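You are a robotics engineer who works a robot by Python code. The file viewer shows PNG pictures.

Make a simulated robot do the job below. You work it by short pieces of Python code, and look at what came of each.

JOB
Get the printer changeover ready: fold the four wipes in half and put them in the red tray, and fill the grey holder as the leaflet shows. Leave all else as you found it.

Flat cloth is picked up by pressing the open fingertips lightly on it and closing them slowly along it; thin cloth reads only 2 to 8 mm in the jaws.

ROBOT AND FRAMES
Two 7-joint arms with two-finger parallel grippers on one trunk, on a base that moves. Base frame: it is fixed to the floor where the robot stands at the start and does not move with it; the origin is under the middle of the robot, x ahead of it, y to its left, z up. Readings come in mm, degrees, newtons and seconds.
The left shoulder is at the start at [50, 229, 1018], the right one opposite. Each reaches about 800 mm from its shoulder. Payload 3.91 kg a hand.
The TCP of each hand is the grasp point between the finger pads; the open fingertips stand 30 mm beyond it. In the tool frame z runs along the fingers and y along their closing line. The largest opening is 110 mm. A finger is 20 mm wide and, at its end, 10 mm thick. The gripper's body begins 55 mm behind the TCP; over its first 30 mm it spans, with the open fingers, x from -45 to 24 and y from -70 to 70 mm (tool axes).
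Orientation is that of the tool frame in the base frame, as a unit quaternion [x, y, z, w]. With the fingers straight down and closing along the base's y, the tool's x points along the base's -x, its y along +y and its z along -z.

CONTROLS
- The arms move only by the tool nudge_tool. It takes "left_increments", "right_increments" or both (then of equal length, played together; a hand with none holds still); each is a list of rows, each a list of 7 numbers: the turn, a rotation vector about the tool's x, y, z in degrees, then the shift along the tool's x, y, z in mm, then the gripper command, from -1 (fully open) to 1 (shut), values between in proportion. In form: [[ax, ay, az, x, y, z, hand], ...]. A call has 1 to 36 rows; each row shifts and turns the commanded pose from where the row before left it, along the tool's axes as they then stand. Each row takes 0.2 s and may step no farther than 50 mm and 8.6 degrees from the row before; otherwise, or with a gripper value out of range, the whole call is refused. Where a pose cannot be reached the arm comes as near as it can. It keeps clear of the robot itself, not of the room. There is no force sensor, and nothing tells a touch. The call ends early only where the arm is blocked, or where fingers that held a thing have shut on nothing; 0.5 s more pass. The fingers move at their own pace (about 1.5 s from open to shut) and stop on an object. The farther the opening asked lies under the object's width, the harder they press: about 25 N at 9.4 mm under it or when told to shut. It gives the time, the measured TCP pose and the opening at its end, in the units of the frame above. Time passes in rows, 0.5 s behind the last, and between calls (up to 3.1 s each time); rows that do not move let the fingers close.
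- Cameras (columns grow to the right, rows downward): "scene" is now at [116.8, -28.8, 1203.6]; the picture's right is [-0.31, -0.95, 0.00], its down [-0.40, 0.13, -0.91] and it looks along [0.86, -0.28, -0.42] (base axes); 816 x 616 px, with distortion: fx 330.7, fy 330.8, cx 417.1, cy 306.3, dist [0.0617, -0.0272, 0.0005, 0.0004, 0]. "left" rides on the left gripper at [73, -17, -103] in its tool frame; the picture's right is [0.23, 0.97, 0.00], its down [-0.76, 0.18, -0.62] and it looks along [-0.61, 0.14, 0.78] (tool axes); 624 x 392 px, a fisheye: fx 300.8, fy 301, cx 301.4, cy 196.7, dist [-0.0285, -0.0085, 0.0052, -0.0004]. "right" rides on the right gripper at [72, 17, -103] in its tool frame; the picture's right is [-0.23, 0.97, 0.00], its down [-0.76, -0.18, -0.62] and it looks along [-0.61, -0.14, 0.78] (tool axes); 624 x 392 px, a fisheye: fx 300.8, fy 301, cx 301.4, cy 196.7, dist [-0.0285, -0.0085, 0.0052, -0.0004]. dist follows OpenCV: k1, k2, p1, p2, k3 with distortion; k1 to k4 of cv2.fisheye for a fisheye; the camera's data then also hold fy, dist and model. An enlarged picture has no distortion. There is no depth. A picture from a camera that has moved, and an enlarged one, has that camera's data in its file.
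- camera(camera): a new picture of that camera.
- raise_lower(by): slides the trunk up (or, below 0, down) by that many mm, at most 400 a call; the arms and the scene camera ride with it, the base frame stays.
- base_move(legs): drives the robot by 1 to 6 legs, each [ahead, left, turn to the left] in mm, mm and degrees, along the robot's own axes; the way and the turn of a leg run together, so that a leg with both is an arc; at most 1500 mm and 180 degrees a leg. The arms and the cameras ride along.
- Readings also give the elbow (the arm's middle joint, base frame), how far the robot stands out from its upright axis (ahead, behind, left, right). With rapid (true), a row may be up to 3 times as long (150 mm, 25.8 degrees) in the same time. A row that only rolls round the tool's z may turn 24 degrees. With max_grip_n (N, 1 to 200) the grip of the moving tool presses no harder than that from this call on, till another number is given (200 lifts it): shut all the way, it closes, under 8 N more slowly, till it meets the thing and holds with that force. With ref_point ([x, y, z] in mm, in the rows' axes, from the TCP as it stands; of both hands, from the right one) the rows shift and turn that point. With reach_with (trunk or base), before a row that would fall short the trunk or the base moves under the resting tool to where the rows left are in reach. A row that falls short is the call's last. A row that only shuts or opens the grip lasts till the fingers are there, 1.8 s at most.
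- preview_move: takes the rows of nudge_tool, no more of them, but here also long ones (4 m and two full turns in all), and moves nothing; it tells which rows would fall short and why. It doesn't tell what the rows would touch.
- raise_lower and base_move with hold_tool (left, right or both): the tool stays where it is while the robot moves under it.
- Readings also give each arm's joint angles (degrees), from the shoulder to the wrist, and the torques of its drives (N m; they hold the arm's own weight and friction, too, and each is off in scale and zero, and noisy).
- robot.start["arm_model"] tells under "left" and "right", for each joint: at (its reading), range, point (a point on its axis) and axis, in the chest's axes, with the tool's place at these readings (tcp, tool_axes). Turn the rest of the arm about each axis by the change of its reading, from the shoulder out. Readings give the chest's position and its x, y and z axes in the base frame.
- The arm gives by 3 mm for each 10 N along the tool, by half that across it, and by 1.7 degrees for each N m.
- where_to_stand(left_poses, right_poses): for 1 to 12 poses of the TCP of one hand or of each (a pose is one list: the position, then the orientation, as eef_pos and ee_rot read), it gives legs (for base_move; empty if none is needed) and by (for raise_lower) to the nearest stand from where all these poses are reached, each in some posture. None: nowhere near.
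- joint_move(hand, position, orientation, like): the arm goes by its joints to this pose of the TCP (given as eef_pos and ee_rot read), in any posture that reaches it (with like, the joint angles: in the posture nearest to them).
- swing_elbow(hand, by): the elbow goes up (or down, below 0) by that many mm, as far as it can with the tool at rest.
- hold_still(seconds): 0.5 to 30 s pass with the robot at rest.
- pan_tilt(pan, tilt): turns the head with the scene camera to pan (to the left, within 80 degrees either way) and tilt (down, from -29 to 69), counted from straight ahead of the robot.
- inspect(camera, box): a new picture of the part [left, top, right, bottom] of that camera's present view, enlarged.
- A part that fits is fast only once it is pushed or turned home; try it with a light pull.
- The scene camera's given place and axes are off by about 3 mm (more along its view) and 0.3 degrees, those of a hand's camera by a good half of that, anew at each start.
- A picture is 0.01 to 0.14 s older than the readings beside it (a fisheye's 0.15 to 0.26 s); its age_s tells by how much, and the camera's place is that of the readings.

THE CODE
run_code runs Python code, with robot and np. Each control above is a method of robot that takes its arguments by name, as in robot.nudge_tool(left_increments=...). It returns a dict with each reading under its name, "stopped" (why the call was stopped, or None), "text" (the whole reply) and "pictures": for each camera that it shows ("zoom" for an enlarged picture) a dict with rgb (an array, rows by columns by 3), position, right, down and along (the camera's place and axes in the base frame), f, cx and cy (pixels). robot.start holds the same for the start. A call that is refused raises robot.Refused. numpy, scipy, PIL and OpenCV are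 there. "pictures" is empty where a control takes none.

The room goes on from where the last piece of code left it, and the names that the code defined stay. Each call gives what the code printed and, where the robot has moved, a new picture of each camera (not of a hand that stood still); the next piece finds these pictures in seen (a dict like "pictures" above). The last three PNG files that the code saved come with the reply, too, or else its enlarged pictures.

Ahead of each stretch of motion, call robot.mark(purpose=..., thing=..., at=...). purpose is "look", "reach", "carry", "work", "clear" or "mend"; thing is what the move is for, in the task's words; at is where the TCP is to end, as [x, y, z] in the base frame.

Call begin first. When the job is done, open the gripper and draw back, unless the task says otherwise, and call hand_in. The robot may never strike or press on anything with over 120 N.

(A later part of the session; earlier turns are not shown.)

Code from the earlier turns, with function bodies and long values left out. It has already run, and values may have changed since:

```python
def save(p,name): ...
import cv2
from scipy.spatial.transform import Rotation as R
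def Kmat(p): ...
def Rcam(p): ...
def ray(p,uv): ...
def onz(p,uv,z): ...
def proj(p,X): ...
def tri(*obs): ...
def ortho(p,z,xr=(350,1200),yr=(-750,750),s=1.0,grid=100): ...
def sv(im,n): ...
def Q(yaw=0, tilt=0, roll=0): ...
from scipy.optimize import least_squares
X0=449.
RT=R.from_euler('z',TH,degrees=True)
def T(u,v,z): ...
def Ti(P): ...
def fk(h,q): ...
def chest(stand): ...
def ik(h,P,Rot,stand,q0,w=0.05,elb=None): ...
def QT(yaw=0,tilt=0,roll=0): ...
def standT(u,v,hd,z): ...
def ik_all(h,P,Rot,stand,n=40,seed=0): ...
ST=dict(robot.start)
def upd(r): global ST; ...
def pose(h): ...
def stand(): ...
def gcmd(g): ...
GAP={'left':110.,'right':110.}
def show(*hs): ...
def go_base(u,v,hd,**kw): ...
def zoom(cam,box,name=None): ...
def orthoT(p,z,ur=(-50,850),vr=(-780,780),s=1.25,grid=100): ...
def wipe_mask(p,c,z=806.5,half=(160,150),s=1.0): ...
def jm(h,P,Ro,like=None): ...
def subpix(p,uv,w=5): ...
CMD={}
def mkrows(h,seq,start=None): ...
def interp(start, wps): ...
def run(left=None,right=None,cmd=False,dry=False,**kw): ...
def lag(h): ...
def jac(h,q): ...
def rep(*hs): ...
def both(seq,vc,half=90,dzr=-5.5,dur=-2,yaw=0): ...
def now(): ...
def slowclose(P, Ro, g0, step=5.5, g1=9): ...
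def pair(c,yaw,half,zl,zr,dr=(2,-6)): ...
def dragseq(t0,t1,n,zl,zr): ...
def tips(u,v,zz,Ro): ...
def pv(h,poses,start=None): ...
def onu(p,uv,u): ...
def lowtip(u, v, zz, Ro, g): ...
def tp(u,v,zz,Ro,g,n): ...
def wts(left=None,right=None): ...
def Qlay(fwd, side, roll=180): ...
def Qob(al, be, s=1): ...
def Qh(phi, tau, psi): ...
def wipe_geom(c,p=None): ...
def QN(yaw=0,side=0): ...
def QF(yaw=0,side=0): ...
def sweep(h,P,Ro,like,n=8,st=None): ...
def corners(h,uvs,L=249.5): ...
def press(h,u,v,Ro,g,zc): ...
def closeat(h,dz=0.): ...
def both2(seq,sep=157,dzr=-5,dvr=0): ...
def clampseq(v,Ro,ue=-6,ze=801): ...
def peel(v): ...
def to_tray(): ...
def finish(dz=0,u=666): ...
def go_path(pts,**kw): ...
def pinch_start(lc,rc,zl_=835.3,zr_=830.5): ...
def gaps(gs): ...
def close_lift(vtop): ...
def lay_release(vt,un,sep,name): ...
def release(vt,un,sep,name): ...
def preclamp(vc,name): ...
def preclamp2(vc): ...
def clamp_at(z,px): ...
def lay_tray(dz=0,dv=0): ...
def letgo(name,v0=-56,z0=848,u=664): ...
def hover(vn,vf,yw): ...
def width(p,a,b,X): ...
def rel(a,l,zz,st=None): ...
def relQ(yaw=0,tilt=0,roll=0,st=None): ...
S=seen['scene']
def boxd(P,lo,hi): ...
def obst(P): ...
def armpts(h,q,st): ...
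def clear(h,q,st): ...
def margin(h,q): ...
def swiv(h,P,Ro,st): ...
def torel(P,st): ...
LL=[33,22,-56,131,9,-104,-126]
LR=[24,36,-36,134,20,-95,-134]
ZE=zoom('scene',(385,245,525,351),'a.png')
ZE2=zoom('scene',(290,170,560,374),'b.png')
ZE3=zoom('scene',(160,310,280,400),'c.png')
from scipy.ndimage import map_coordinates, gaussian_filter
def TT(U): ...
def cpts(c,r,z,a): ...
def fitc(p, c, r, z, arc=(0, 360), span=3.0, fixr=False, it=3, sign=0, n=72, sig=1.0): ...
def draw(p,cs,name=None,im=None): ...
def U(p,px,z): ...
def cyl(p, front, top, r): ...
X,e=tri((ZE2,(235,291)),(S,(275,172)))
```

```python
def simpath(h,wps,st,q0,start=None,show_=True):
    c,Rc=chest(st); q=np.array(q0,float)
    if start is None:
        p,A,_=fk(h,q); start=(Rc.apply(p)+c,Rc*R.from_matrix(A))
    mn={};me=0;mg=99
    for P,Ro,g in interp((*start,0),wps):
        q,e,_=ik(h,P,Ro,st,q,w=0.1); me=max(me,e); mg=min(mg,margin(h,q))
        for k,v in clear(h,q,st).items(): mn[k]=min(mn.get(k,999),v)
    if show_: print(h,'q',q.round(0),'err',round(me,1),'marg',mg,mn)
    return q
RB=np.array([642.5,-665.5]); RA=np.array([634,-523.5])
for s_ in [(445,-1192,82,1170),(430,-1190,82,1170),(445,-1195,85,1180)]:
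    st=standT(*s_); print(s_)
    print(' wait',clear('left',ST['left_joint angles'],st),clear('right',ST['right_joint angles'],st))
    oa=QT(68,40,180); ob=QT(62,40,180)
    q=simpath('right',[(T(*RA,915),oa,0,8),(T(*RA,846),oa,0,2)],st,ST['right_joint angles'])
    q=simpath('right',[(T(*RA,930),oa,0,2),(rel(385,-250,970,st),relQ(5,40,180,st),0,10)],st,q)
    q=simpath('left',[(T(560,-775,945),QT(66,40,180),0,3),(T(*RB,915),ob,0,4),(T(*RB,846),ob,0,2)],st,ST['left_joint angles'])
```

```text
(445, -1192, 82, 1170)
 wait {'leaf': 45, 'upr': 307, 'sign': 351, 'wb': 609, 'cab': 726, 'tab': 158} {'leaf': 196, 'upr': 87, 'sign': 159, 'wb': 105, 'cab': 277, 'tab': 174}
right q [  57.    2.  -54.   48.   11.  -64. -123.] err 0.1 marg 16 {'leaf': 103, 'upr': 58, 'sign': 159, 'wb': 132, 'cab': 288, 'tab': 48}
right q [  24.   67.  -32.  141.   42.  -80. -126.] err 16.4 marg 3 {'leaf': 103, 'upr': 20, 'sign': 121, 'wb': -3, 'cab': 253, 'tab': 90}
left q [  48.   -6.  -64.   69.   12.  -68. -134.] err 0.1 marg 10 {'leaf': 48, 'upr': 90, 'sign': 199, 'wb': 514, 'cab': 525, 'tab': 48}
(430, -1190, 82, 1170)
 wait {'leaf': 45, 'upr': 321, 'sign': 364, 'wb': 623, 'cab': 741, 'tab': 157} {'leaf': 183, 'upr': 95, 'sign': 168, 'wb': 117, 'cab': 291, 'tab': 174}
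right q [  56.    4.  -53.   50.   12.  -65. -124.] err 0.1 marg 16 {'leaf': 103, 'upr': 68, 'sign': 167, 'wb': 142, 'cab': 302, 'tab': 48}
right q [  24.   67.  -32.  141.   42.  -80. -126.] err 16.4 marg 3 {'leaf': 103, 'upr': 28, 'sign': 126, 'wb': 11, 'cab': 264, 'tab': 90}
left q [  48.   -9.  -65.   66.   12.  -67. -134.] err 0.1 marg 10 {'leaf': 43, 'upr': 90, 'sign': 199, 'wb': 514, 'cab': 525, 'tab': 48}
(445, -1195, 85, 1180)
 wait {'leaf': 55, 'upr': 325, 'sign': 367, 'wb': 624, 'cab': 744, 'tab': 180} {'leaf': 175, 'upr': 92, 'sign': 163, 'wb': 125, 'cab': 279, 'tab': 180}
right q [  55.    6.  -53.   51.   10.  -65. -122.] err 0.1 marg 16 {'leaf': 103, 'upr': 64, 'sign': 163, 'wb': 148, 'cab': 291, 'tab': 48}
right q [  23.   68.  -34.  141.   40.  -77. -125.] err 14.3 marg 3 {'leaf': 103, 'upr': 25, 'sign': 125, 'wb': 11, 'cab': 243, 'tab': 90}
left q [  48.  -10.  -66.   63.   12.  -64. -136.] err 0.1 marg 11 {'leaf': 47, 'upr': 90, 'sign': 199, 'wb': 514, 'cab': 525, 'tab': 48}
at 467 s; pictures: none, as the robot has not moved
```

```python
for s_ in [(390,-1215,66,1227),(390,-1215,66,1180),(400,-1215,70,1180)]:
    st=standT(*s_); print(s_)
    print(' wait',clear('left',ST['left_joint angles'],st),clear('right',ST['right_joint angles'],st))
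    ob=QT(62,40,180)
    q=simpath('left',[(T(*RB,918),ob,0,7),(T(*RB,846),ob,0,2)],st,ST['left_joint angles'])
    q=simpath('left',[(T(*RB,910),ob,0,2),(rel(400,70,s_[3]-217,st),relQ(-10,40,180,st),0,7)],st,q)
for s_ in [(440,-1170,85,1227),(440,-1160,85,1210)]:
    st=standT(*s_); print(s_)
    print(' wait',clear('left',ST['left_joint angles'],st),clear('right',ST['right_joint angles'],st))
    q=simpath('right',[(T(*RA,915),oa,0,8),(T(*RA,846),oa,0,2)],st,ST['right_joint angles'])
```

```text
(390, -1215, 66, 1227)
 wait {'leaf': 88, 'upr': 274, 'sign': 288, 'wb': 556, 'cab': 687, 'tab': 168} {'leaf': 269, 'upr': 131, 'sign': 156, 'wb': 94, 'cab': 378, 'tab': 273}
left q [  45.    1.  -60.   62.    7.  -62. -127.] err 0.1 marg 14 {'leaf': 48, 'upr': 90, 'sign': 197, 'wb': 531, 'cab': 525, 'tab': 48}
left q [  37.   25.  -56.  134.   15. -105. -124.] err 0.1 marg 10 {'leaf': 50, 'upr': 90, 'sign': 203, 'wb': 532, 'cab': 525, 'tab': 80}
(390, -1215, 66, 1180)
 wait {'leaf': 89, 'upr': 274, 'sign': 305, 'wb': 556, 'cab': 687, 'tab': 129} {'leaf': 273, 'upr': 131, 'sign': 182, 'wb': 94, 'cab': 378, 'tab': 236}
left q [  47.    3.  -58.   69.   10.  -69. -128.] err 0.1 marg 13 {'leaf': 46, 'upr': 90, 'sign': 197, 'wb': 531, 'cab': 525, 'tab': 48}
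left q [  37.   25.  -56.  134.   15. -105. -124.] err 0.0 marg 10 {'leaf': 48, 'upr': 90, 'sign': 203, 'wb': 532, 'cab': 525, 'tab': 80}
(400, -1215, 70, 1180)
 wait {'leaf': 79, 'upr': 289, 'sign': 318, 'wb': 570, 'cab': 700, 'tab': 140} {'leaf': 253, 'upr': 119, 'sign': 172, 'wb': 85, 'cab': 353, 'tab': 223}
left q [  48.   -0.  -60.   67.   10.  -67. -130.] err 0.1 marg 13 {'leaf': 51, 'upr': 90, 'sign': 197, 'wb': 534, 'cab': 525, 'tab': 48}
left q [  36.   25.  -55.  134.   15. -105. -124.] err 0.1 marg 10 {'leaf': 52, 'upr': 90, 'sign': 203, 'wb': 534, 'cab': 525, 'tab': 80}
(440, -1170, 85, 1227)
 wait {'leaf': 55, 'upr': 323, 'sign': 355, 'wb': 641, 'cab': 749, 'tab': 195} {'leaf': 152, 'upr': 81, 'sign': 133, 'wb': 147, 'cab': 279, 'tab': 218}
right q [  49.    8.  -54.   54.    7.  -62. -119.] err 0.1 marg 15 {'leaf': 103, 'upr': 60, 'sign': 139, 'wb': 166, 'cab': 291, 'tab': 48}
(440, -1160, 85, 1210)
 wait {'leaf': 43, 'upr': 321, 'sign': 359, 'wb': 646, 'cab': 749, 'tab': 176} {'leaf': 148, 'upr': 76, 'sign': 141, 'wb': 155, 'cab': 278, 'tab': 200}
right q [  48.   11.  -54.   61.    8.  -67. -118.] err 0.1 marg 15 {'leaf': 103, 'upr': 54, 'sign': 148, 'wb': 173, 'cab': 290, 'tab': 48}
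at 467 s; pictures: none, as the robot has not moved
```

```python
robot.mark(purpose='reach',thing='white roll (near)',at=[float(a) for a in T(*RB,846)])
go_base(395,-1215,68)
ob=QT(62,40,180)
run(left=[(T(*(RB-np.array([5,9])),918),ob,76,8)],max_grip_n=20)
show('left'); print(clear('left',ST['left_joint angles'],stand()))
def hz(h,P,half=60,name=None):
    # enlarged hand picture round the point P (base frame)
    p=robot.camera(camera=h)['pictures'][h]; c=proj(p,P); H,W=p['rgb'].shape[:2]
    x0=np.clip(c[0]-half,0,W-2*half); y0=np.clip(c[1]-half,0,H-2*half)
    return zoom(h,(x0,y0,x0+2*half,y0+2*half),name)
HB=hz('left',T(*RB,864),70)
c,r_,e=fitc(HB,RB,25,864,span=9,it=5); c2,r2,e2=fitc(HB,c,9.25,864,span=2); print(c,r_,e,c2,r2,e2)
draw(HB,[(c,r_,864),(c2,r2,864)],'a.png')
```

```text
left uvz [ 637.3 -674.8  918.5] zaxis [ 0.3   0.57 -0.77] gap 76.0 q [48.6, 2.1, -59.0, 73.6, 11.4, -73.0, -129.2] tq [13.69, -2.1, 4.21, 3.03, -0.68, 0.62, 0.05] elb [ 291. -862. 1029.]
stand uv [  390. -1216.] hd 68.4 chest z 1226.9 t 470.9
{'leaf': 55, 'upr': 99, 'sign': 202, 'wb': 532, 'cab': 534, 'tab': 120}
[ 644.6  -663.71] 18.54 0.1 [ 646.41 -663.78] 10.19 0.21
at 471 s; pictures: scene, right, left, a.png
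```

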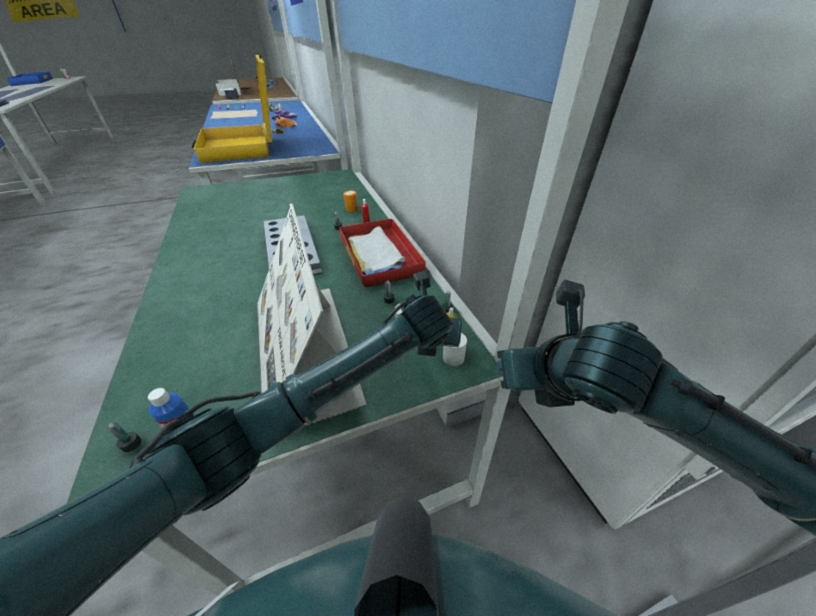

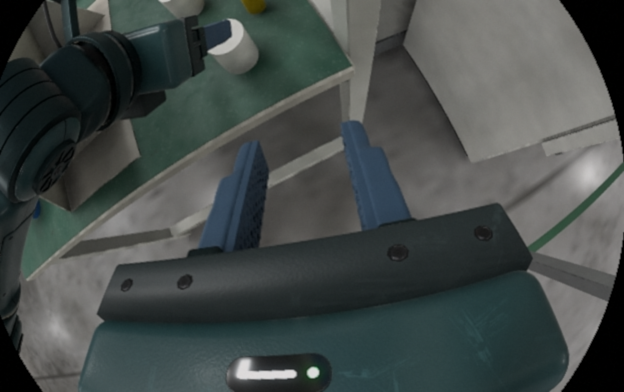

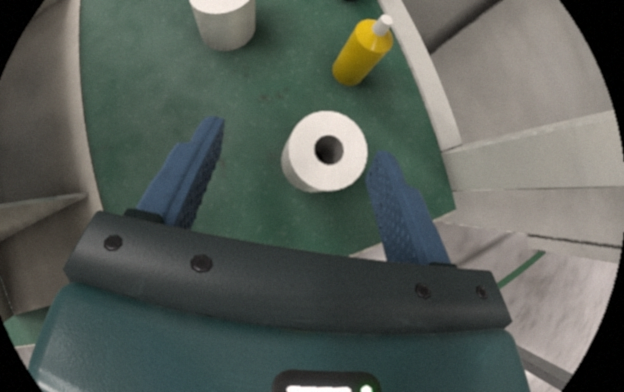

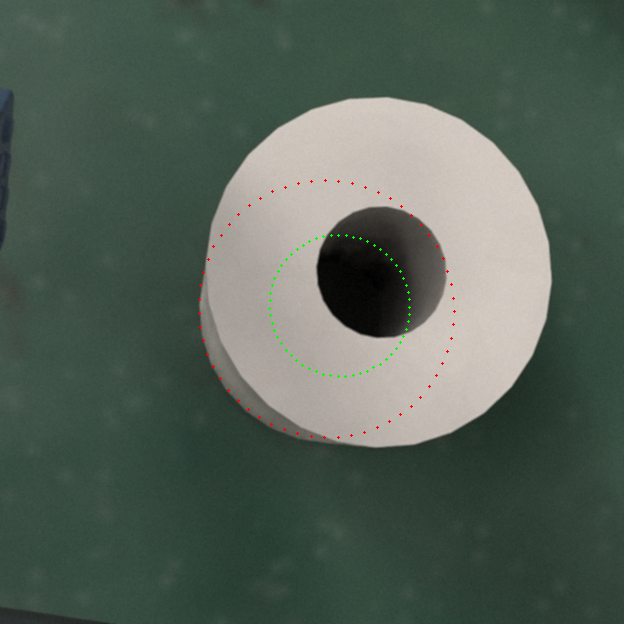

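```python
c=U(HB,(382,272),864); c2,r2,e2=fitc(HB,c,9.25,864,span=2); c1,r1,e1=fitc(HB,c2,25,864,span=2); print(c1,r1,e1,c2,r2,e2)
draw(HB,[(c1,r1,864),(c2,r2,864),(c1,r1,805)],'a.png')
print(Ti(HB['position']))
zs=zoom('scene',(400,300,520,390),'b.png'); print(proj(zs,T(*c1,805)),proj(zs,T(*RB,805)))
```

```text
[ 653.8  -660.91] 25.38 0.04 [ 653.76 -660.94] 9.52 0.0
[ 616.33 -675.92 1044.2 ]
[231.47 429.8 ] [205.92 449.48]
at 471 s; pictures: a.png, b.png
```

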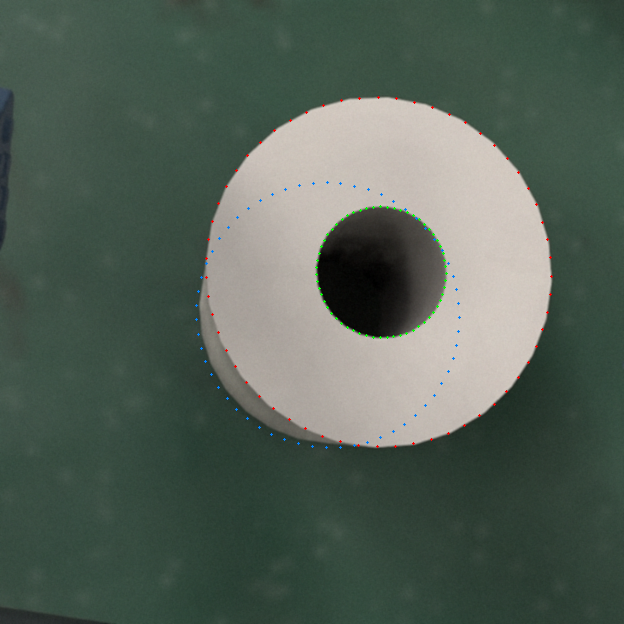

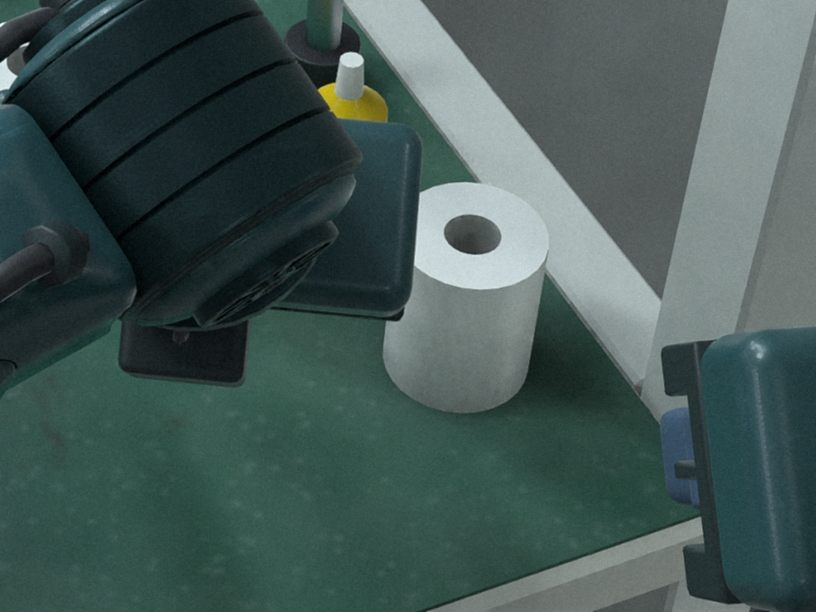

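```python
S=seen['scene']
print(proj(S,T(*c1,864)),proj(S,pose('left')[0]),proj(S,pose('right')[0]))
print({k:v for k,v in zs.items() if k!='rgb'}); print({k:v for k,v in S.items() if k!='rgb'})
print(U(zs,(472,235),864),U(S,(455,340),864))
X,e=tri((zs,(472,235)),(HB,(382,272))); print(Ti(X),e)
```

```text
[434.83 345.15] [431.06 333.35] [530.47 368.03]
{'position': array([  999.9, -1055. ,  1389.6]), 'right': array([ 0.96, -0.27,  0.  ]), 'down': array([-0.17, -0.62, -0.77]), 'along': array([ 0.21,  0.74, -0.64]), 'f': 2259.5, 'cx': 116.8, 'cy': 42.9, 'age_s': 0.043}
{'position': array([  999.9, -1054.9,  1389.6]), 'right': array([ 0.96, -0.27,  0.  ]), 'down': array([-0.17, -0.62, -0.77]), 'along': array([ 0.21,  0.74, -0.64]), 'f': 330.7, 'cx': 417.1, 'cy': 306.3, 'fy': 330.8, 'dist': array([ 0.06, -0.03,  0.  ,  0.  ,  0.  ]), 'model': 'radial', 'age_s': 0.042}
[ 738.8  -659.48  864.  ] [ 701.42 -663.11  864.  ]
[ 680.75 -679.67  900.9 ] [37.5, 37.5]
at 471 s; pictures: none, as the robot has not moved
```

```python
S2_=robot.camera(camera='scene')['pictures']['scene']
a=cv2.resize(draw(S,[(c1,25,864)])[300:390,400:520],None,fx=5,fy=5,interpolation=cv2.INTER_CUBIC)
b=cv2.resize(draw(S2_,[(c1,25,864)])[300:390,400:520],None,fx=5,fy=5,interpolation=cv2.INTER_CUBIC)
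sv(np.hstack([a,b]),'a.png')
zs2=zoom('scene',(400,300,520,390)); draw(zs2,[(c1,25,864),(c1,25,805)],'b.png')
print({k:v for k,v in zs2.items() if k!='rgb'})
sv(robot.camera(camera='left')['pictures']['left']['rgb'],'c.png')
```

```text
{'position': array([  999.9, -1055. ,  1389.6]), 'right': array([ 0.96, -0.27,  0.  ]), 'down': array([-0.17, -0.62, -0.77]), 'along': array([ 0.21,  0.74, -0.64]), 'f': 2259.5, 'cx': 116.8, 'cy': 42.9, 'age_s': 0.043}
at 471 s; pictures: a.png, b.png, c.png
```

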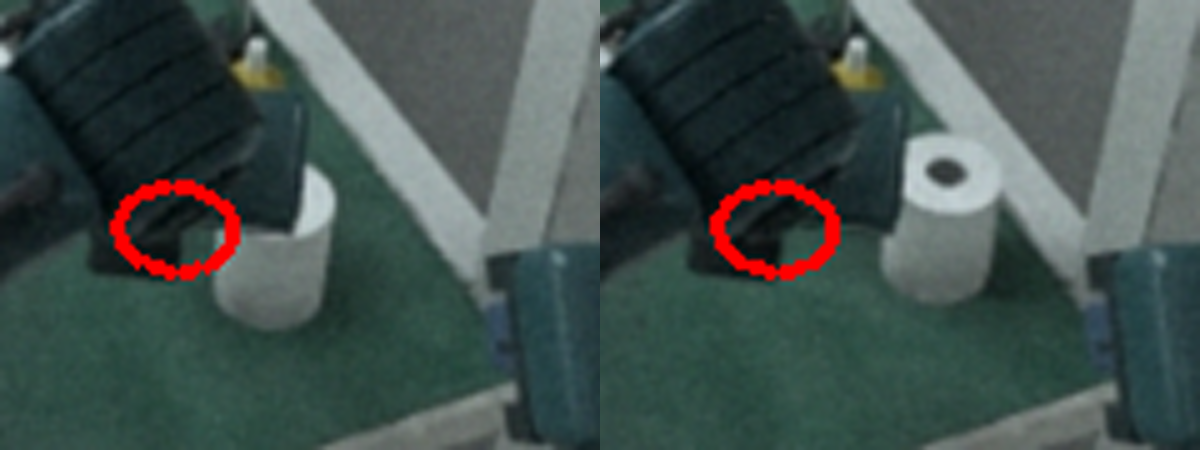

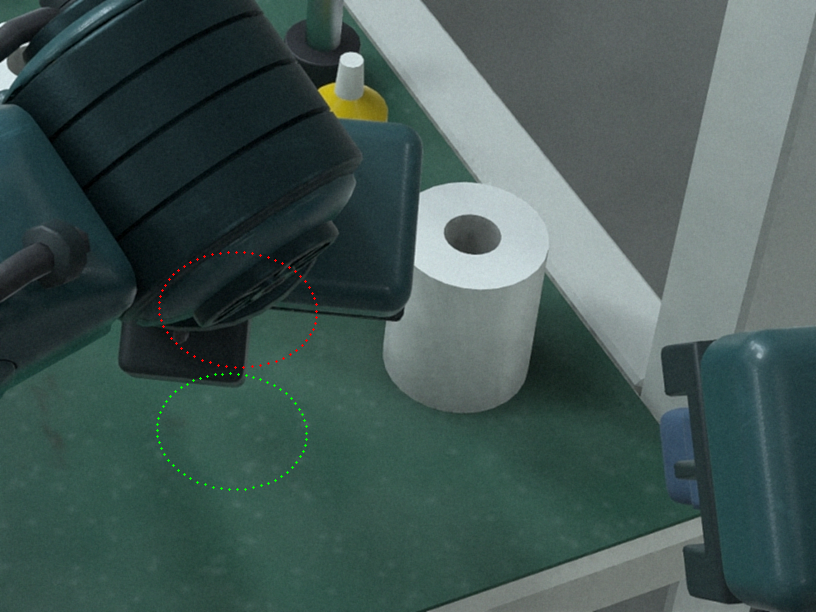

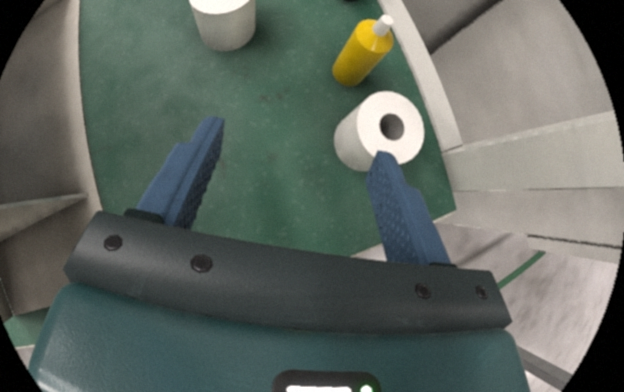

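```python
HB=zoom('left',(310,10,490,190))
HU=zoom('left',(380,60,600,280),'b.png')
Lp=robot.camera(camera='left')['pictures']['left']
c=U(Lp,(391,127),864); print(c)
c2,r2,e2=fitc(HB,c,9.4,864,span=3); c1,r1,e1=fitc(HB,c2,25.2,864,span=2,arc=(-90,170)); print(c1,r1,e1,c2,r2,e2)
draw(HB,[(c1,r1,864),(c2,r2,864),(c1,r1,805)],'a.png')
zs3=zoom('scene',(440,250,580,410),'c.png')
```

```text
[ 714.48 -656.1   864.  ]
[ 715.54 -656.14] 25.47 0.04 [ 715.46 -656.24] 9.51 0.03
at 471 s; pictures: b.png, a.png, c.png
```

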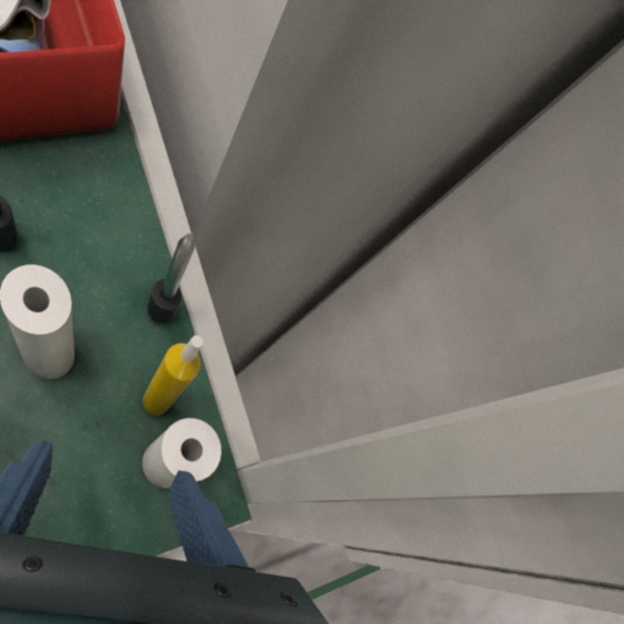

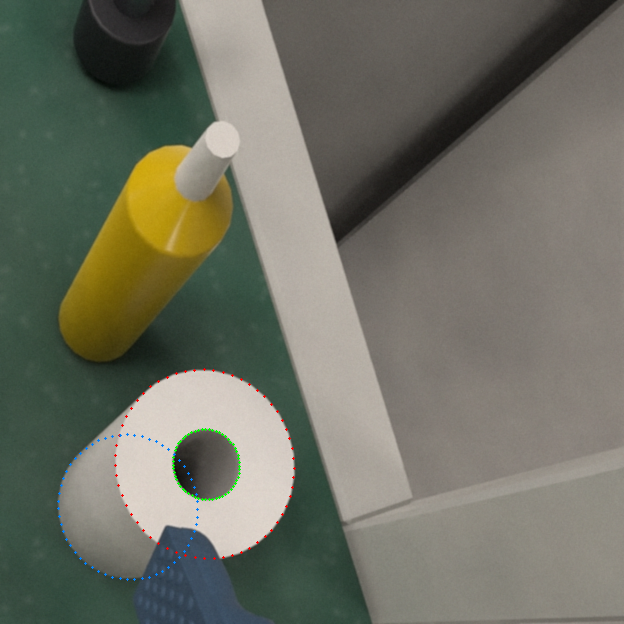

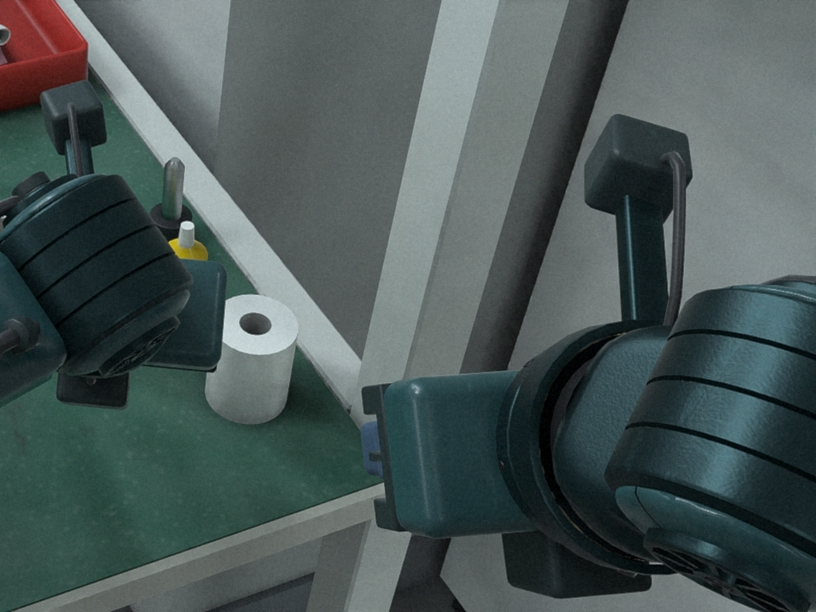

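```python
print('scene roll',U(zs3,(254,323),864),'cap',U(zs3,(187,226),894),'D',U(zs3,(174,160),871))
print('hand cap',U(HB,(222,139),894),'tube base',U(HB,(100,320),805))
for nm,a,b in (('roll',(254,323),(207,464)),('cap',(187,226),(222,139))):
    X,e=tri((zs3,a),(HB,b)); print(nm,Ti(X).round(1),e)
print('upright foot',U(HB,(343,524),805),U(HB,(372,620),805),U(HU,(238,468),805),U(HU,(246,500),805),U(HU,(251,519),805),'edge',U(HB,(181,2),805),U(HU,(160,555),805))
print('scene upright',U(zs3,(348,412),805),U(zs3,(380,483),805))
```

```text
scene roll [ 738.56 -658.5   864.  ] cap [ 723.47 -596.22  894.  ] D [ 759.04 -507.82  871.  ]
hand cap [ 725.89 -590.46  894.  ] tube base [ 726.03 -590.88  805.  ]
roll [ 731.8 -655.1  855.6] [10.0, 10.0]
cap [ 729.5 -587.1  886.6] [1.5, 1.5]
upright foot [ 792.38 -685.49  805.  ] [ 792.29 -722.57  805.  ] [ 793.88 -684.11  805.  ] [ 791.86 -720.6   805.  ] [ 790.95 -742.49  805.  ] edge [ 791.22 -489.38  805.  ] [ 679.49 -744.98  805.  ]
scene upright [ 788.87 -696.45  805.  ] [ 777.37 -749.4   805.  ]
at 471 s; pictures: none, as the robot has not moved
```

```python
upd(robot.hold_still(seconds=1.0))
HB=zoom('left',(310,10,490,190),'a.png')
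zs3=zoom('scene',(440,250,580,410),'c.png')
print(HB['age_s'],zs3['age_s'],ST['clock'])
```

```text
0.19 0.047 472.4
at 472 s; pictures: scene, a.png, c.png
```

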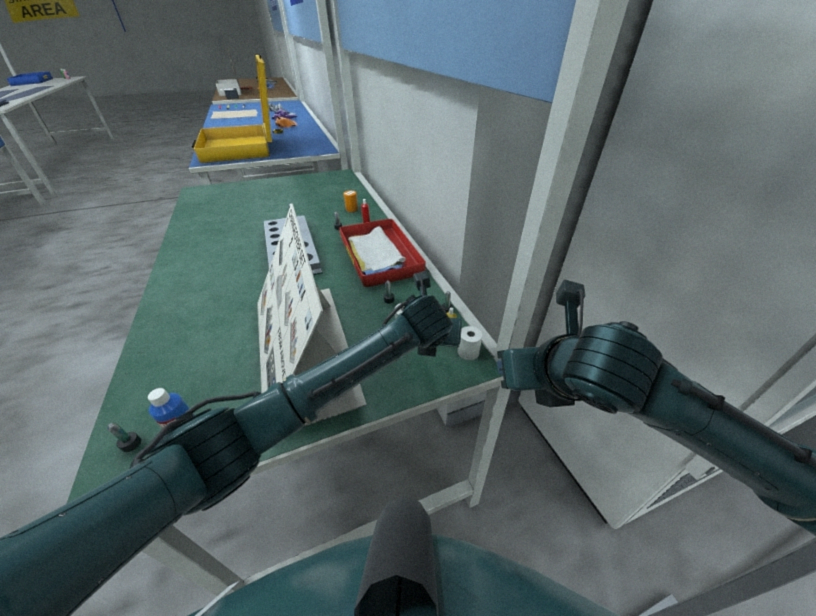

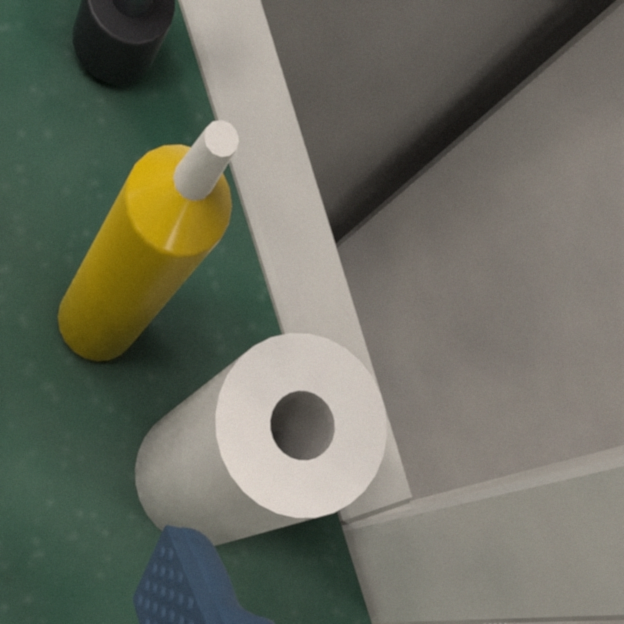

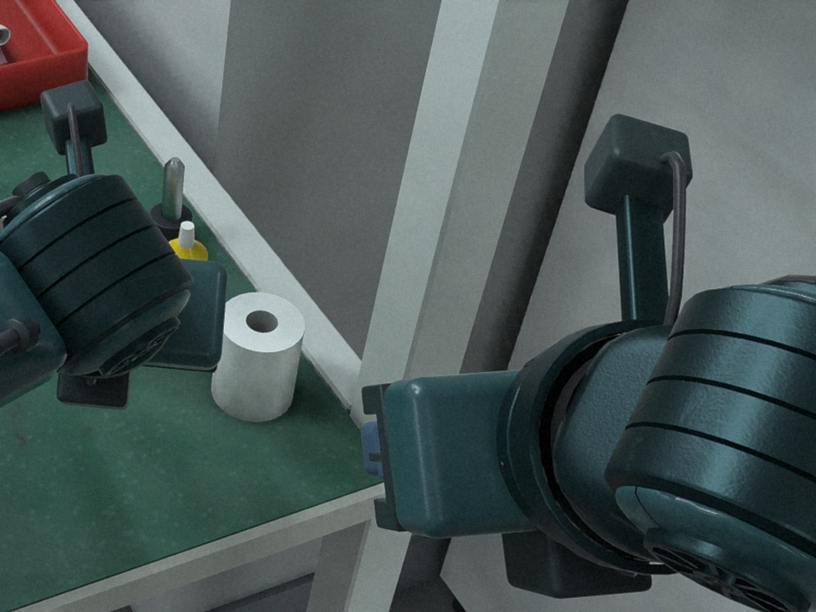

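```python
c=U(HB,(303,425),864)
c2,r2,e2=fitc(HB,c,9.4,864,span=2); c1,r1,e1=fitc(HB,c2,25.2,864,span=2,arc=(-90,170)); print(c1,r1,e1,c2,r2,e2)
print('scene',U(zs3,(262,321),864))
X,e=tri((zs3,(262,321)),(HB,(303,425))); print(Ti(X).round(1),e)
RB=c2.copy(); YT=np.array([726,-590.6])
Lp=robot.camera(camera='left')['pictures']['left']
def toolray(p,h,px):
    P,Ro=pose(h); return Ro.inv().apply(np.array(p['position'])-P),Ro.inv().apply(ray(p,px)[0])
def ontool(p,h,px,ax,val):
    o,v=toolray(p,h,px); return (o+v*(val-o[ax])/v[ax]).round(1)
for px in [(100,212),(64,268),(496,272),(512,318)]: print(px,ontool(Lp,'left',px,2,-55),ontool(Lp,'left',px,0,24))
for px in [(208,118),(195,142),(176,146),(140,205),(385,155),(405,182),(418,190),(447,258)]: print(px,ontool(Lp,'left',px,0,10))
sv(cv2.resize(Lp['rgb'],None,fx=2,fy=2,interpolation=cv2.INTER_CUBIC),'a.png')
Rp=zoom('right',(40,0,300,160),'b.png')
```

```text
[ 746.07 -653.76] 25.49 0.06 [ 745.96 -653.89] 9.53 0.04
scene [ 743.65 -658.76  864.  ]
[ 748.1 -653.6  859. ] [1.3, 1.3]
(100, 212) [ 18.3 -59.1 -55. ] [ 24.  -54.7 -60. ]
(64, 268) [-18.8 -88.6 -55. ] [ 24.  -55.5 -77.5]
(496, 272) [ 19.   60.9 -55. ] [ 24.   53.5 -59.5]
(512, 318) [-14.3 106.5 -55. ] [ 24.   51.9 -76.1]
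(208, 118) [ 10.  -48.6  23.8]
(195, 142) [ 10.  -47.6   0.3]
(176, 146) [ 10.  -54.1  -5.1]
(140, 205) [ 10.  -53.7 -41. ]
(385, 155) [10.  39.3 22.9]
(405, 182) [10.  44.2  1.6]
(418, 190) [10.  49.8 -2.6]
(447, 258) [ 10.   49.5 -42.1]
at 472 s; pictures: a.png, b.png
```

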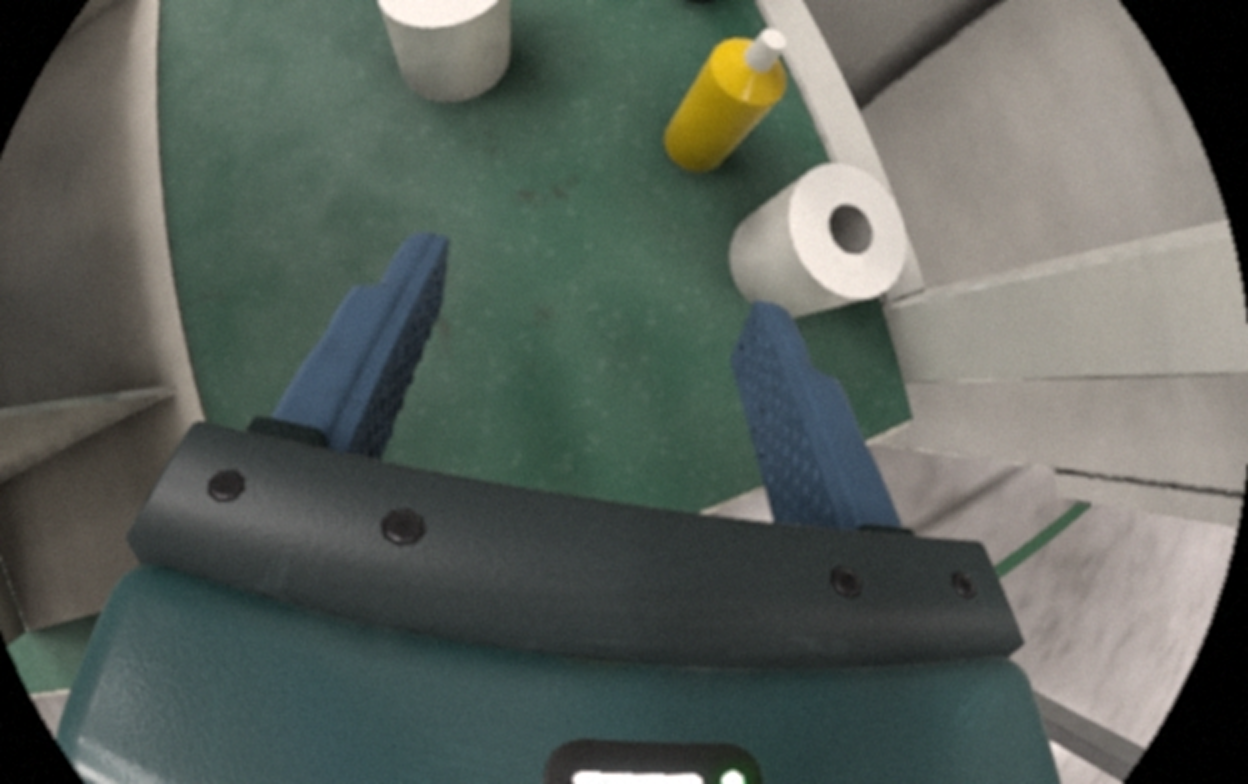

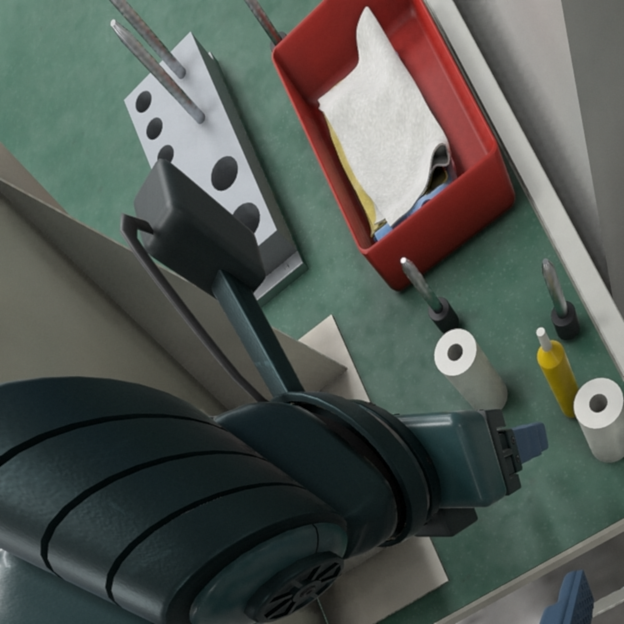

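```python
def boxpts(lo,hi,s=5):
    g=[np.linspace(a,b,max(2,int((b-a)/s)+1)) for a,b in zip(lo,hi)]
    return np.stack(np.meshgrid(*g),-1).reshape(-1,3)
def gripper(h,gap):
    L=[]
    for s in (-1,1):
        L.append(boxpts((-10,gap/2,0),(10,gap/2+10,30))*[1,s,1]); L.append(boxpts((-10,gap/2,-55),(10,gap/2+16,0))*[1,s,1])
    nf=sum(len(a) for a in L)
    L.append(boxpts((-24,-62,-115),(24,62,-55),8)); L.append(boxpts((-45,-40,-115),(0,40,-60),8))
    L.append(np.array([[48*np.cos(a),48*np.sin(a),z] for a in np.linspace(0,6.28,24) for z in np.linspace(-230,-115,10)]))
    s=-17 if h=='left' else 17
    L.append(boxpts((50,s-25,-135),(102,s+25,-90),10))
    return np.vstack(L),nf
def gw(h,u,v,z,Ro,gap):
    G,nf=gripper(h,gap); return np.array([u,v,z])+(RT.inv()*Ro).apply(G),nf
def cyld(P,c,r,top,bot=805):
    a=np.maximum(np.linalg.norm(P[:,:2]-np.array(c),axis=1)-r,0); b=np.maximum(P[:,2]-top,0); return float(np.min(np.hypot(a,b)))
out=[]
for tilt in (40,50,60):
  for yaw in (35,40,45,50,55,60,65):
    for back in (8,14):
        d=np.array([np.cos(np.radians(yaw)),np.sin(np.radians(yaw))]); p=RB-back*d; z=845+back/np.tan(np.radians(tilt))
        G,nf=gw('left',*p,z,QT(yaw,tilt,180),64)
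        ct=min(cyld(G,YT,14,878),cyld(G,YT,5,895)); cu=boxd(G,(791,-748,700),(850,-684,2000)).min()
        out.append((round(min(ct,cu),1),tilt,yaw,back,round(ct),round(cu),round(G[:,2].min()-805)))
for o in sorted(out,reverse=True)[:14]: print(o)
```

```text
(np.float64(11.9), 40, 50, 14, 13, 12, 27)
(np.float64(10.9), 60, 55, 14, 12, 11, 24)
(10.6, 50, 50, 14, 11, 12, 25)
(10.4, 40, 45, 14, 10, 11, 27)
(np.float64(10.1), 50, 55, 14, 13, 10, 25)
(np.float64(9.4), 40, 55, 14, 15, 9, 27)
(9.3, 60, 50, 14, 9, 12, 24)
(9.0, 40, 40, 14, 9, 10, 27)
(8.7, 50, 45, 14, 9, 11, 25)
(8.4, 40, 35, 14, 8, 11, 27)
(np.float64(8.0), 60, 60, 14, 15, 8, 24)
(7.8, 50, 35, 14, 8, 9, 25)
(7.8, 40, 50, 8, 8, 8, 20)
(7.7, 60, 45, 14, 8, 11, 24)
at 472 s; pictures: none, as the robot has not moved
```

```python
robot.mark(purpose='reach',thing='white roll (near, at its new place)',at=[float(a) for a in T(738,-663,855)])
go_base(406,-1176,63.5)
show()
def meas_roll(h,c0,name='a.png',z=864,half=75):
    p=hz(h,T(*c0,z),half)
    # start from the dark bore nearest to the guess
    g=gaussian_filter(p['rgb'].astype(float).mean(2),2); best=None
    for du in np.arange(-14,14.1,1.5):
        for dv in np.arange(-14,14.1,1.5):
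            c=np.array(c0)+[du,dv]; a=np.linspace(0,6.28,16,endpoint=False)
            i=proj(p,cpts(c,7,z,a)); o=proj(p,cpts(c,12,z,a))
            s=map_coordinates(g,o.T[::-1],order=1).mean()-map_coordinates(g,i.T[::-1],order=1).mean()
            if best is None or s>best[0]: best=(s,c)
    c2,r2,e2=fitc(p,best[1],9.4,z,span=2.5); draw(p,[(c2,r2,z),(c2,r2*25.45/9.52,z)],name); print('roll',c2,r2,e2)
    return c2,p
c,HB=meas_roll('left',RB,half=100)
```

```text
left uvz [ 697.7 -658.1  917.6] zaxis [ 0.35  0.54 -0.77] gap 76.0 q [48.5, 2.1, -59.0, 73.6, 11.3, -72.8, -129.2] tq [14.11, -2.38, 4.25, 2.79, -0.6, 0.64, -0.04] elb [ 336. -817. 1029.]
right uvz [ 746.3 -865.4 1009.8] zaxis [ 0.24  0.6  -0.77] gap 40.1 q [34.0, 42.8, -45.8, 134.9, 25.2, -94.1, -124.4] tq [9.36, 1.85, 4.22, 3.4, -0.43, 0.37, -0.03] elb [  878. -1193.  1038.]
stand uv [  405. -1173.] hd 63.4 chest z 1226.9 t 473.6
roll [ 745.65 -654.46] 9.4 0.04
at 474 s; pictures: scene, right, left, a.png
```

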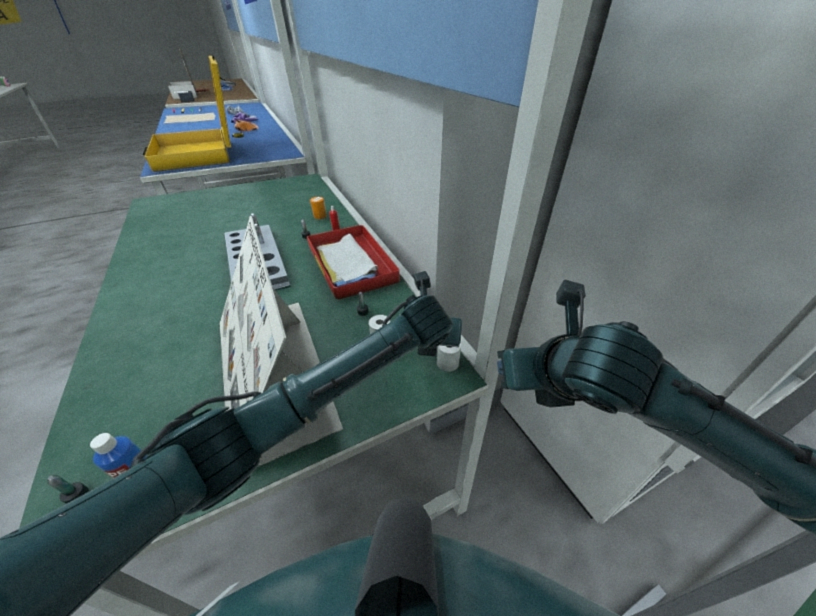

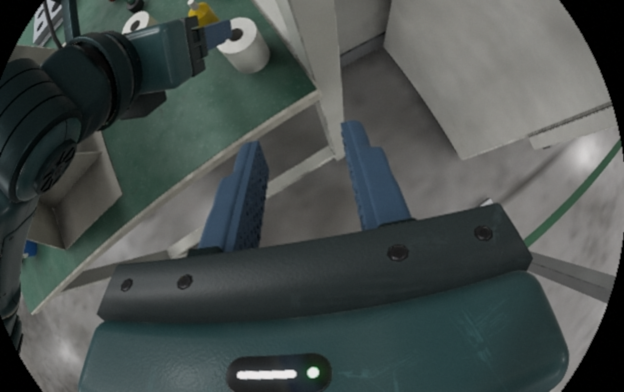

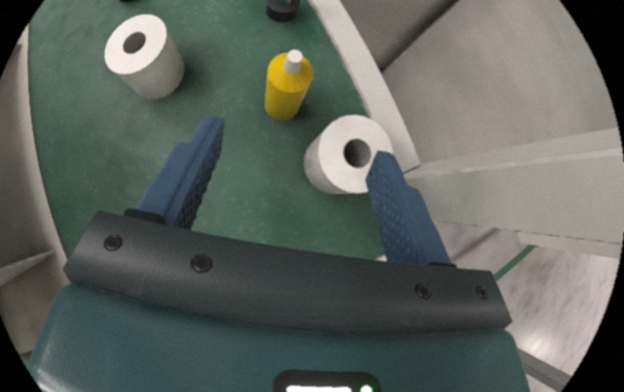

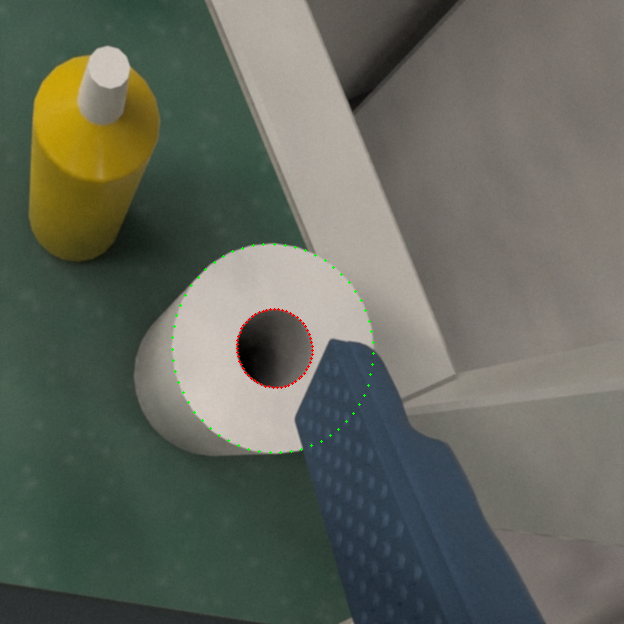

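```python
RB=c.copy()
def dirv(yaw): return np.array([np.cos(np.radians(yaw)),np.sin(np.radians(yaw))])
def gpath(h,wps,things,boxes=()):
    mn={}
    seq=interp((*pose(h),GAP[h]),[(P,Ro,g,n*3) for P,Ro,g,n in wps])
    for P,Ro,g in seq:
        G,nf=gw(h,*Ti(P),Ro,g)
        for k,(c,r,top) in things.items(): mn[k]=round(min(mn.get(k,999),cyld(G,c,r,top)),1)
        for i,(lo,hi) in enumerate(boxes): mn['box%d'%i]=round(min(mn.get('box%d'%i,999),boxd(G,lo,hi).min()),1)
        mn['table']=round(min(mn.get('table',999),G[:,2].min()-805),1)
    return mn
ob=QT(50,40,180); d=dirv(50); UPR=((791,-748,700),(850,-684,2000))
w=[(T(*(RB-34*d),903),ob,64,4),(T(*(RB-24*d),872),ob,64,3),(T(*(RB-12.5*d),855),ob,64,3)]
m=gpath('left',w,{'roll':(RB,25.3,864),'tube':(YT,14,878),'cap':(YT,5,895)},[UPR]); print(m)
simpath('left',w,stand(),ST['left_joint angles'])
assert min(m.values())>5
run(left=w)
show('left'); print(lag('left'))
c,HB=meas_roll('left',RB,half=110)
def intool(h,c,z):
    P,Ro=pose(h); return Ro.inv().apply(T(*c,z)-P).round(2)
print(intool('left',c,864))
```

```text
{'roll': 6.7, 'tube': 12.0, 'cap': 21.0, 'box0': np.float64(11.7), 'table': np.float64(20.6)}
left q [  49.   -5.  -62.   55.   12.  -57. -134.] err 0.0 marg 17 {'leaf': 34, 'upr': 8, 'sign': 169, 'wb': 481, 'cab': 443, 'tab': 57}
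left uvz [ 737.3 -664.1  855.6] zaxis [ 0.41  0.49 -0.77] gap 63.9 q [48.7, -4.9, -62.6, 55.3, 11.9, -56.9, -133.4] tq [14.08, -3.24, 3.43, 2.81, -0.5, 0.68, -0.03] elb [ 371. -836. 1031.]
stand uv [  405. -1173.] hd 63.4 chest z 1226.9 t 476.1
[-0.32 -0.07  0.6 ]
roll [ 743.58 -655.6 ] 9.45 0.0
[13.49 -0.67  0.35]
at 476 s; pictures: scene, left, a.png
```

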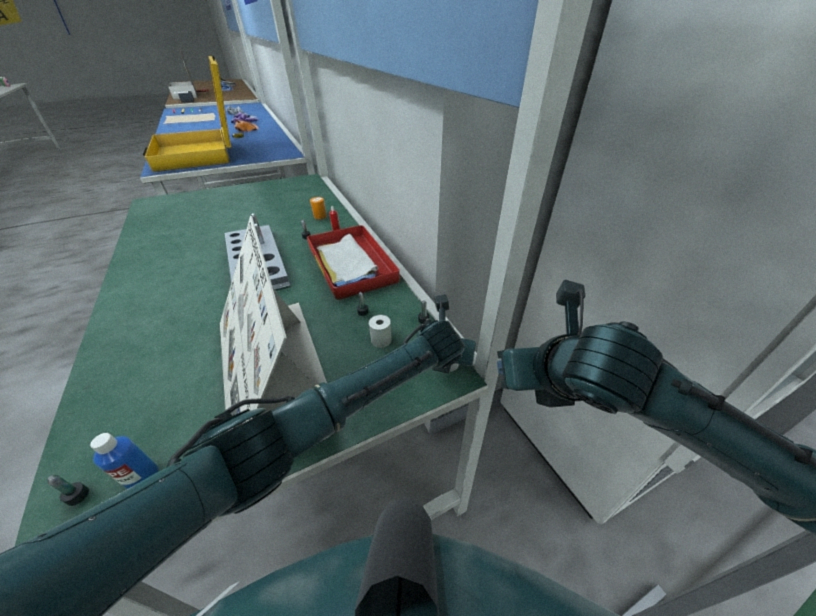

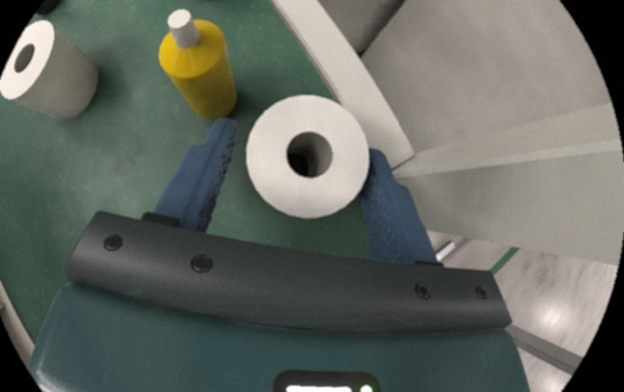

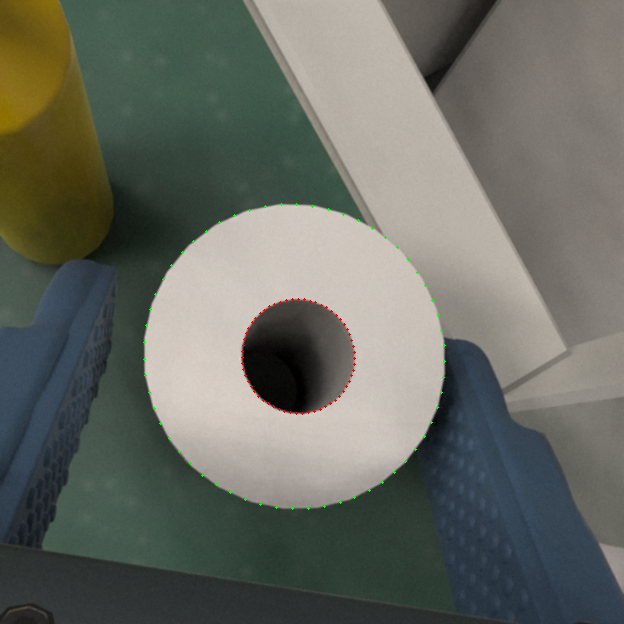

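```python
P0=CMD['left'][0].copy()
run(left=[(P0,ob,0,1)],cmd=True,max_grip_n=20)
print('gap',ST['left_finger_gap'],lag('left'))
assert 44<ST['left_finger_gap']<54
robot.mark(purpose='carry',thing='white roll (near)',at=[float(a) for a in T(434,133,885)])
p=Ti(P0)
w=[(T(p[0]-10,p[1]-9,p[2]+30),ob,0,2),(T(680,-715,930),QT(52,40,180),0,2),(rel(400,70,1000),relQ(-10,40,180),0,6)]
simpath('left',w,stand(),ST['left_joint angles'])
run(left=w,cmd=True)
show()
```

```text
gap 47.5 [-0.32 -0.07  0.5 ]
left q [  36.   26.  -57.  133.   14. -103. -123.] err 0.1 marg 11 {'leaf': 44, 'upr': 14, 'sign': 166, 'wb': 478, 'cab': 449, 'tab': 72}
left uvz [ 520.7 -783.6 1000. ] zaxis [ 0.39  0.52 -0.77] gap 47.3 q [35.3, 26.7, -56.0, 133.3, 14.5, -102.2, -124.0] tq [8.81, 0.55, 4.45, 1.6, -0.53, 0.67, -0.05] elb [ 192. -817. 1002.]
right uvz [ 746.1 -865.5 1010.2] zaxis [ 0.24  0.6  -0.77] gap 40.1 q [34.0, 42.8, -45.8, 134.9, 25.2, -94.1, -124.4] tq [8.83, 2.42, 3.95, 3.23, -0.56, 0.4, 0.01] elb [  878. -1192.  1038.]
stand uv [  405. -1173.] hd 63.4 chest z 1227.0 t 479.7
at 480 s; pictures: scene, left
```

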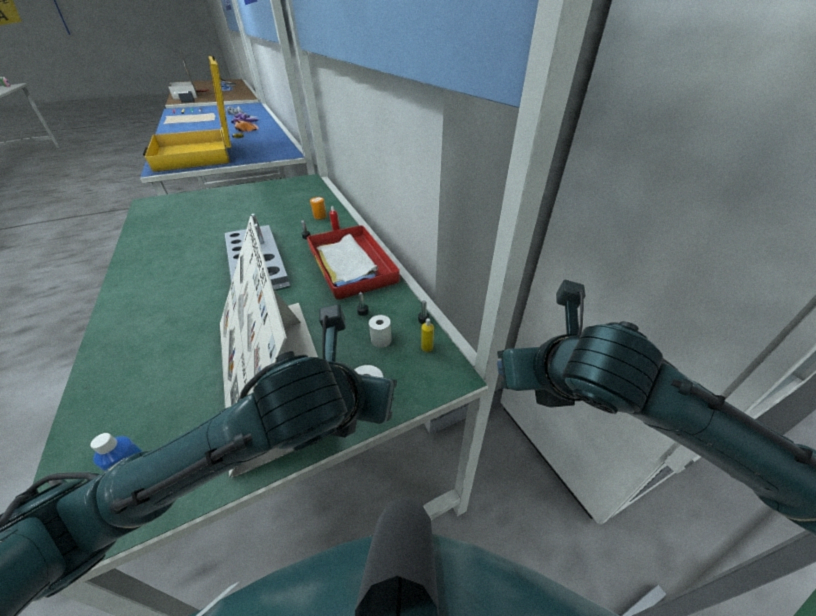

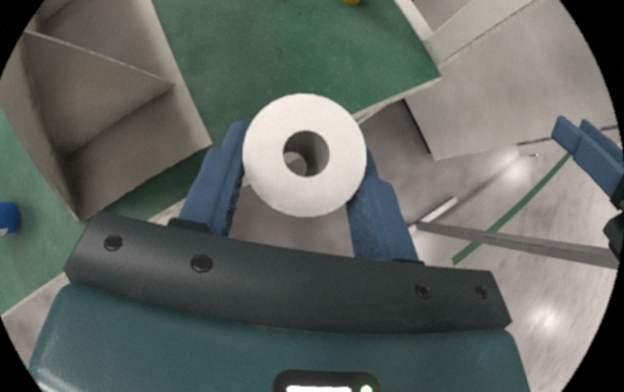

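```python
RA=np.array([635.5,-520.]); oa=QT(82,40,180); da=dirv(82)
robot.mark(purpose='reach',thing='white roll (far)',at=[float(a) for a in T(*(RA-6*da),850)])
st=standT(440,-1182,80,1227); print(clear('left',ST['left_joint angles'],st),clear('right',ST['right_joint angles'],st))
go_base(440,-1182,80)
w=[(T(*(RA-30*da),905),oa,72,8)]
simpath('right',w+[(T(*(RA-6*da),850),oa,72,2)],stand(),ST['right_joint angles'])
run(right=w,max_grip_n=20)
show()
c,HA=meas_roll('right',RA,half=90)
```

```text
{'leaf': 54, 'upr': 300, 'sign': 329, 'wb': 613, 'cab': 722, 'tab': 188} {'leaf': 192, 'upr': 81, 'sign': 113, 'wb': 101, 'cab': 280, 'tab': 227}
right q [  53.    3.  -55.   45.   17.  -50. -138.] err 0.1 marg 16 {'leaf': 130, 'upr': 51, 'sign': 119, 'wb': 120, 'cab': 289, 'tab': 52}
left uvz [ 437.3 -776.8 1000. ] zaxis [ 0.22  0.6  -0.77] gap 47.3 q [35.4, 26.6, -56.1, 133.3, 14.5, -102.2, -124.0] tq [8.96, 0.94, 4.18, 2.05, -0.63, 0.64, -0.03] elb [ 132. -903. 1001.]
right uvz [ 630.4 -549.7  904.4] zaxis [ 0.09  0.64 -0.77] gap 72.2 q [51.4, 10.1, -54.4, 64.7, 17.5, -63.5, -135.3] tq [15.87, -1.3, 3.65, 5.48, -0.45, 0.42, 0.0] elb [ 755. -935. 1044.]
stand uv [  440. -1185.] hd 80.1 chest z 1227.0 t 483.2
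roll [ 647.93 -525.47] 8.9 0.04
at 483 s; pictures: scene, right, left, a.png
```

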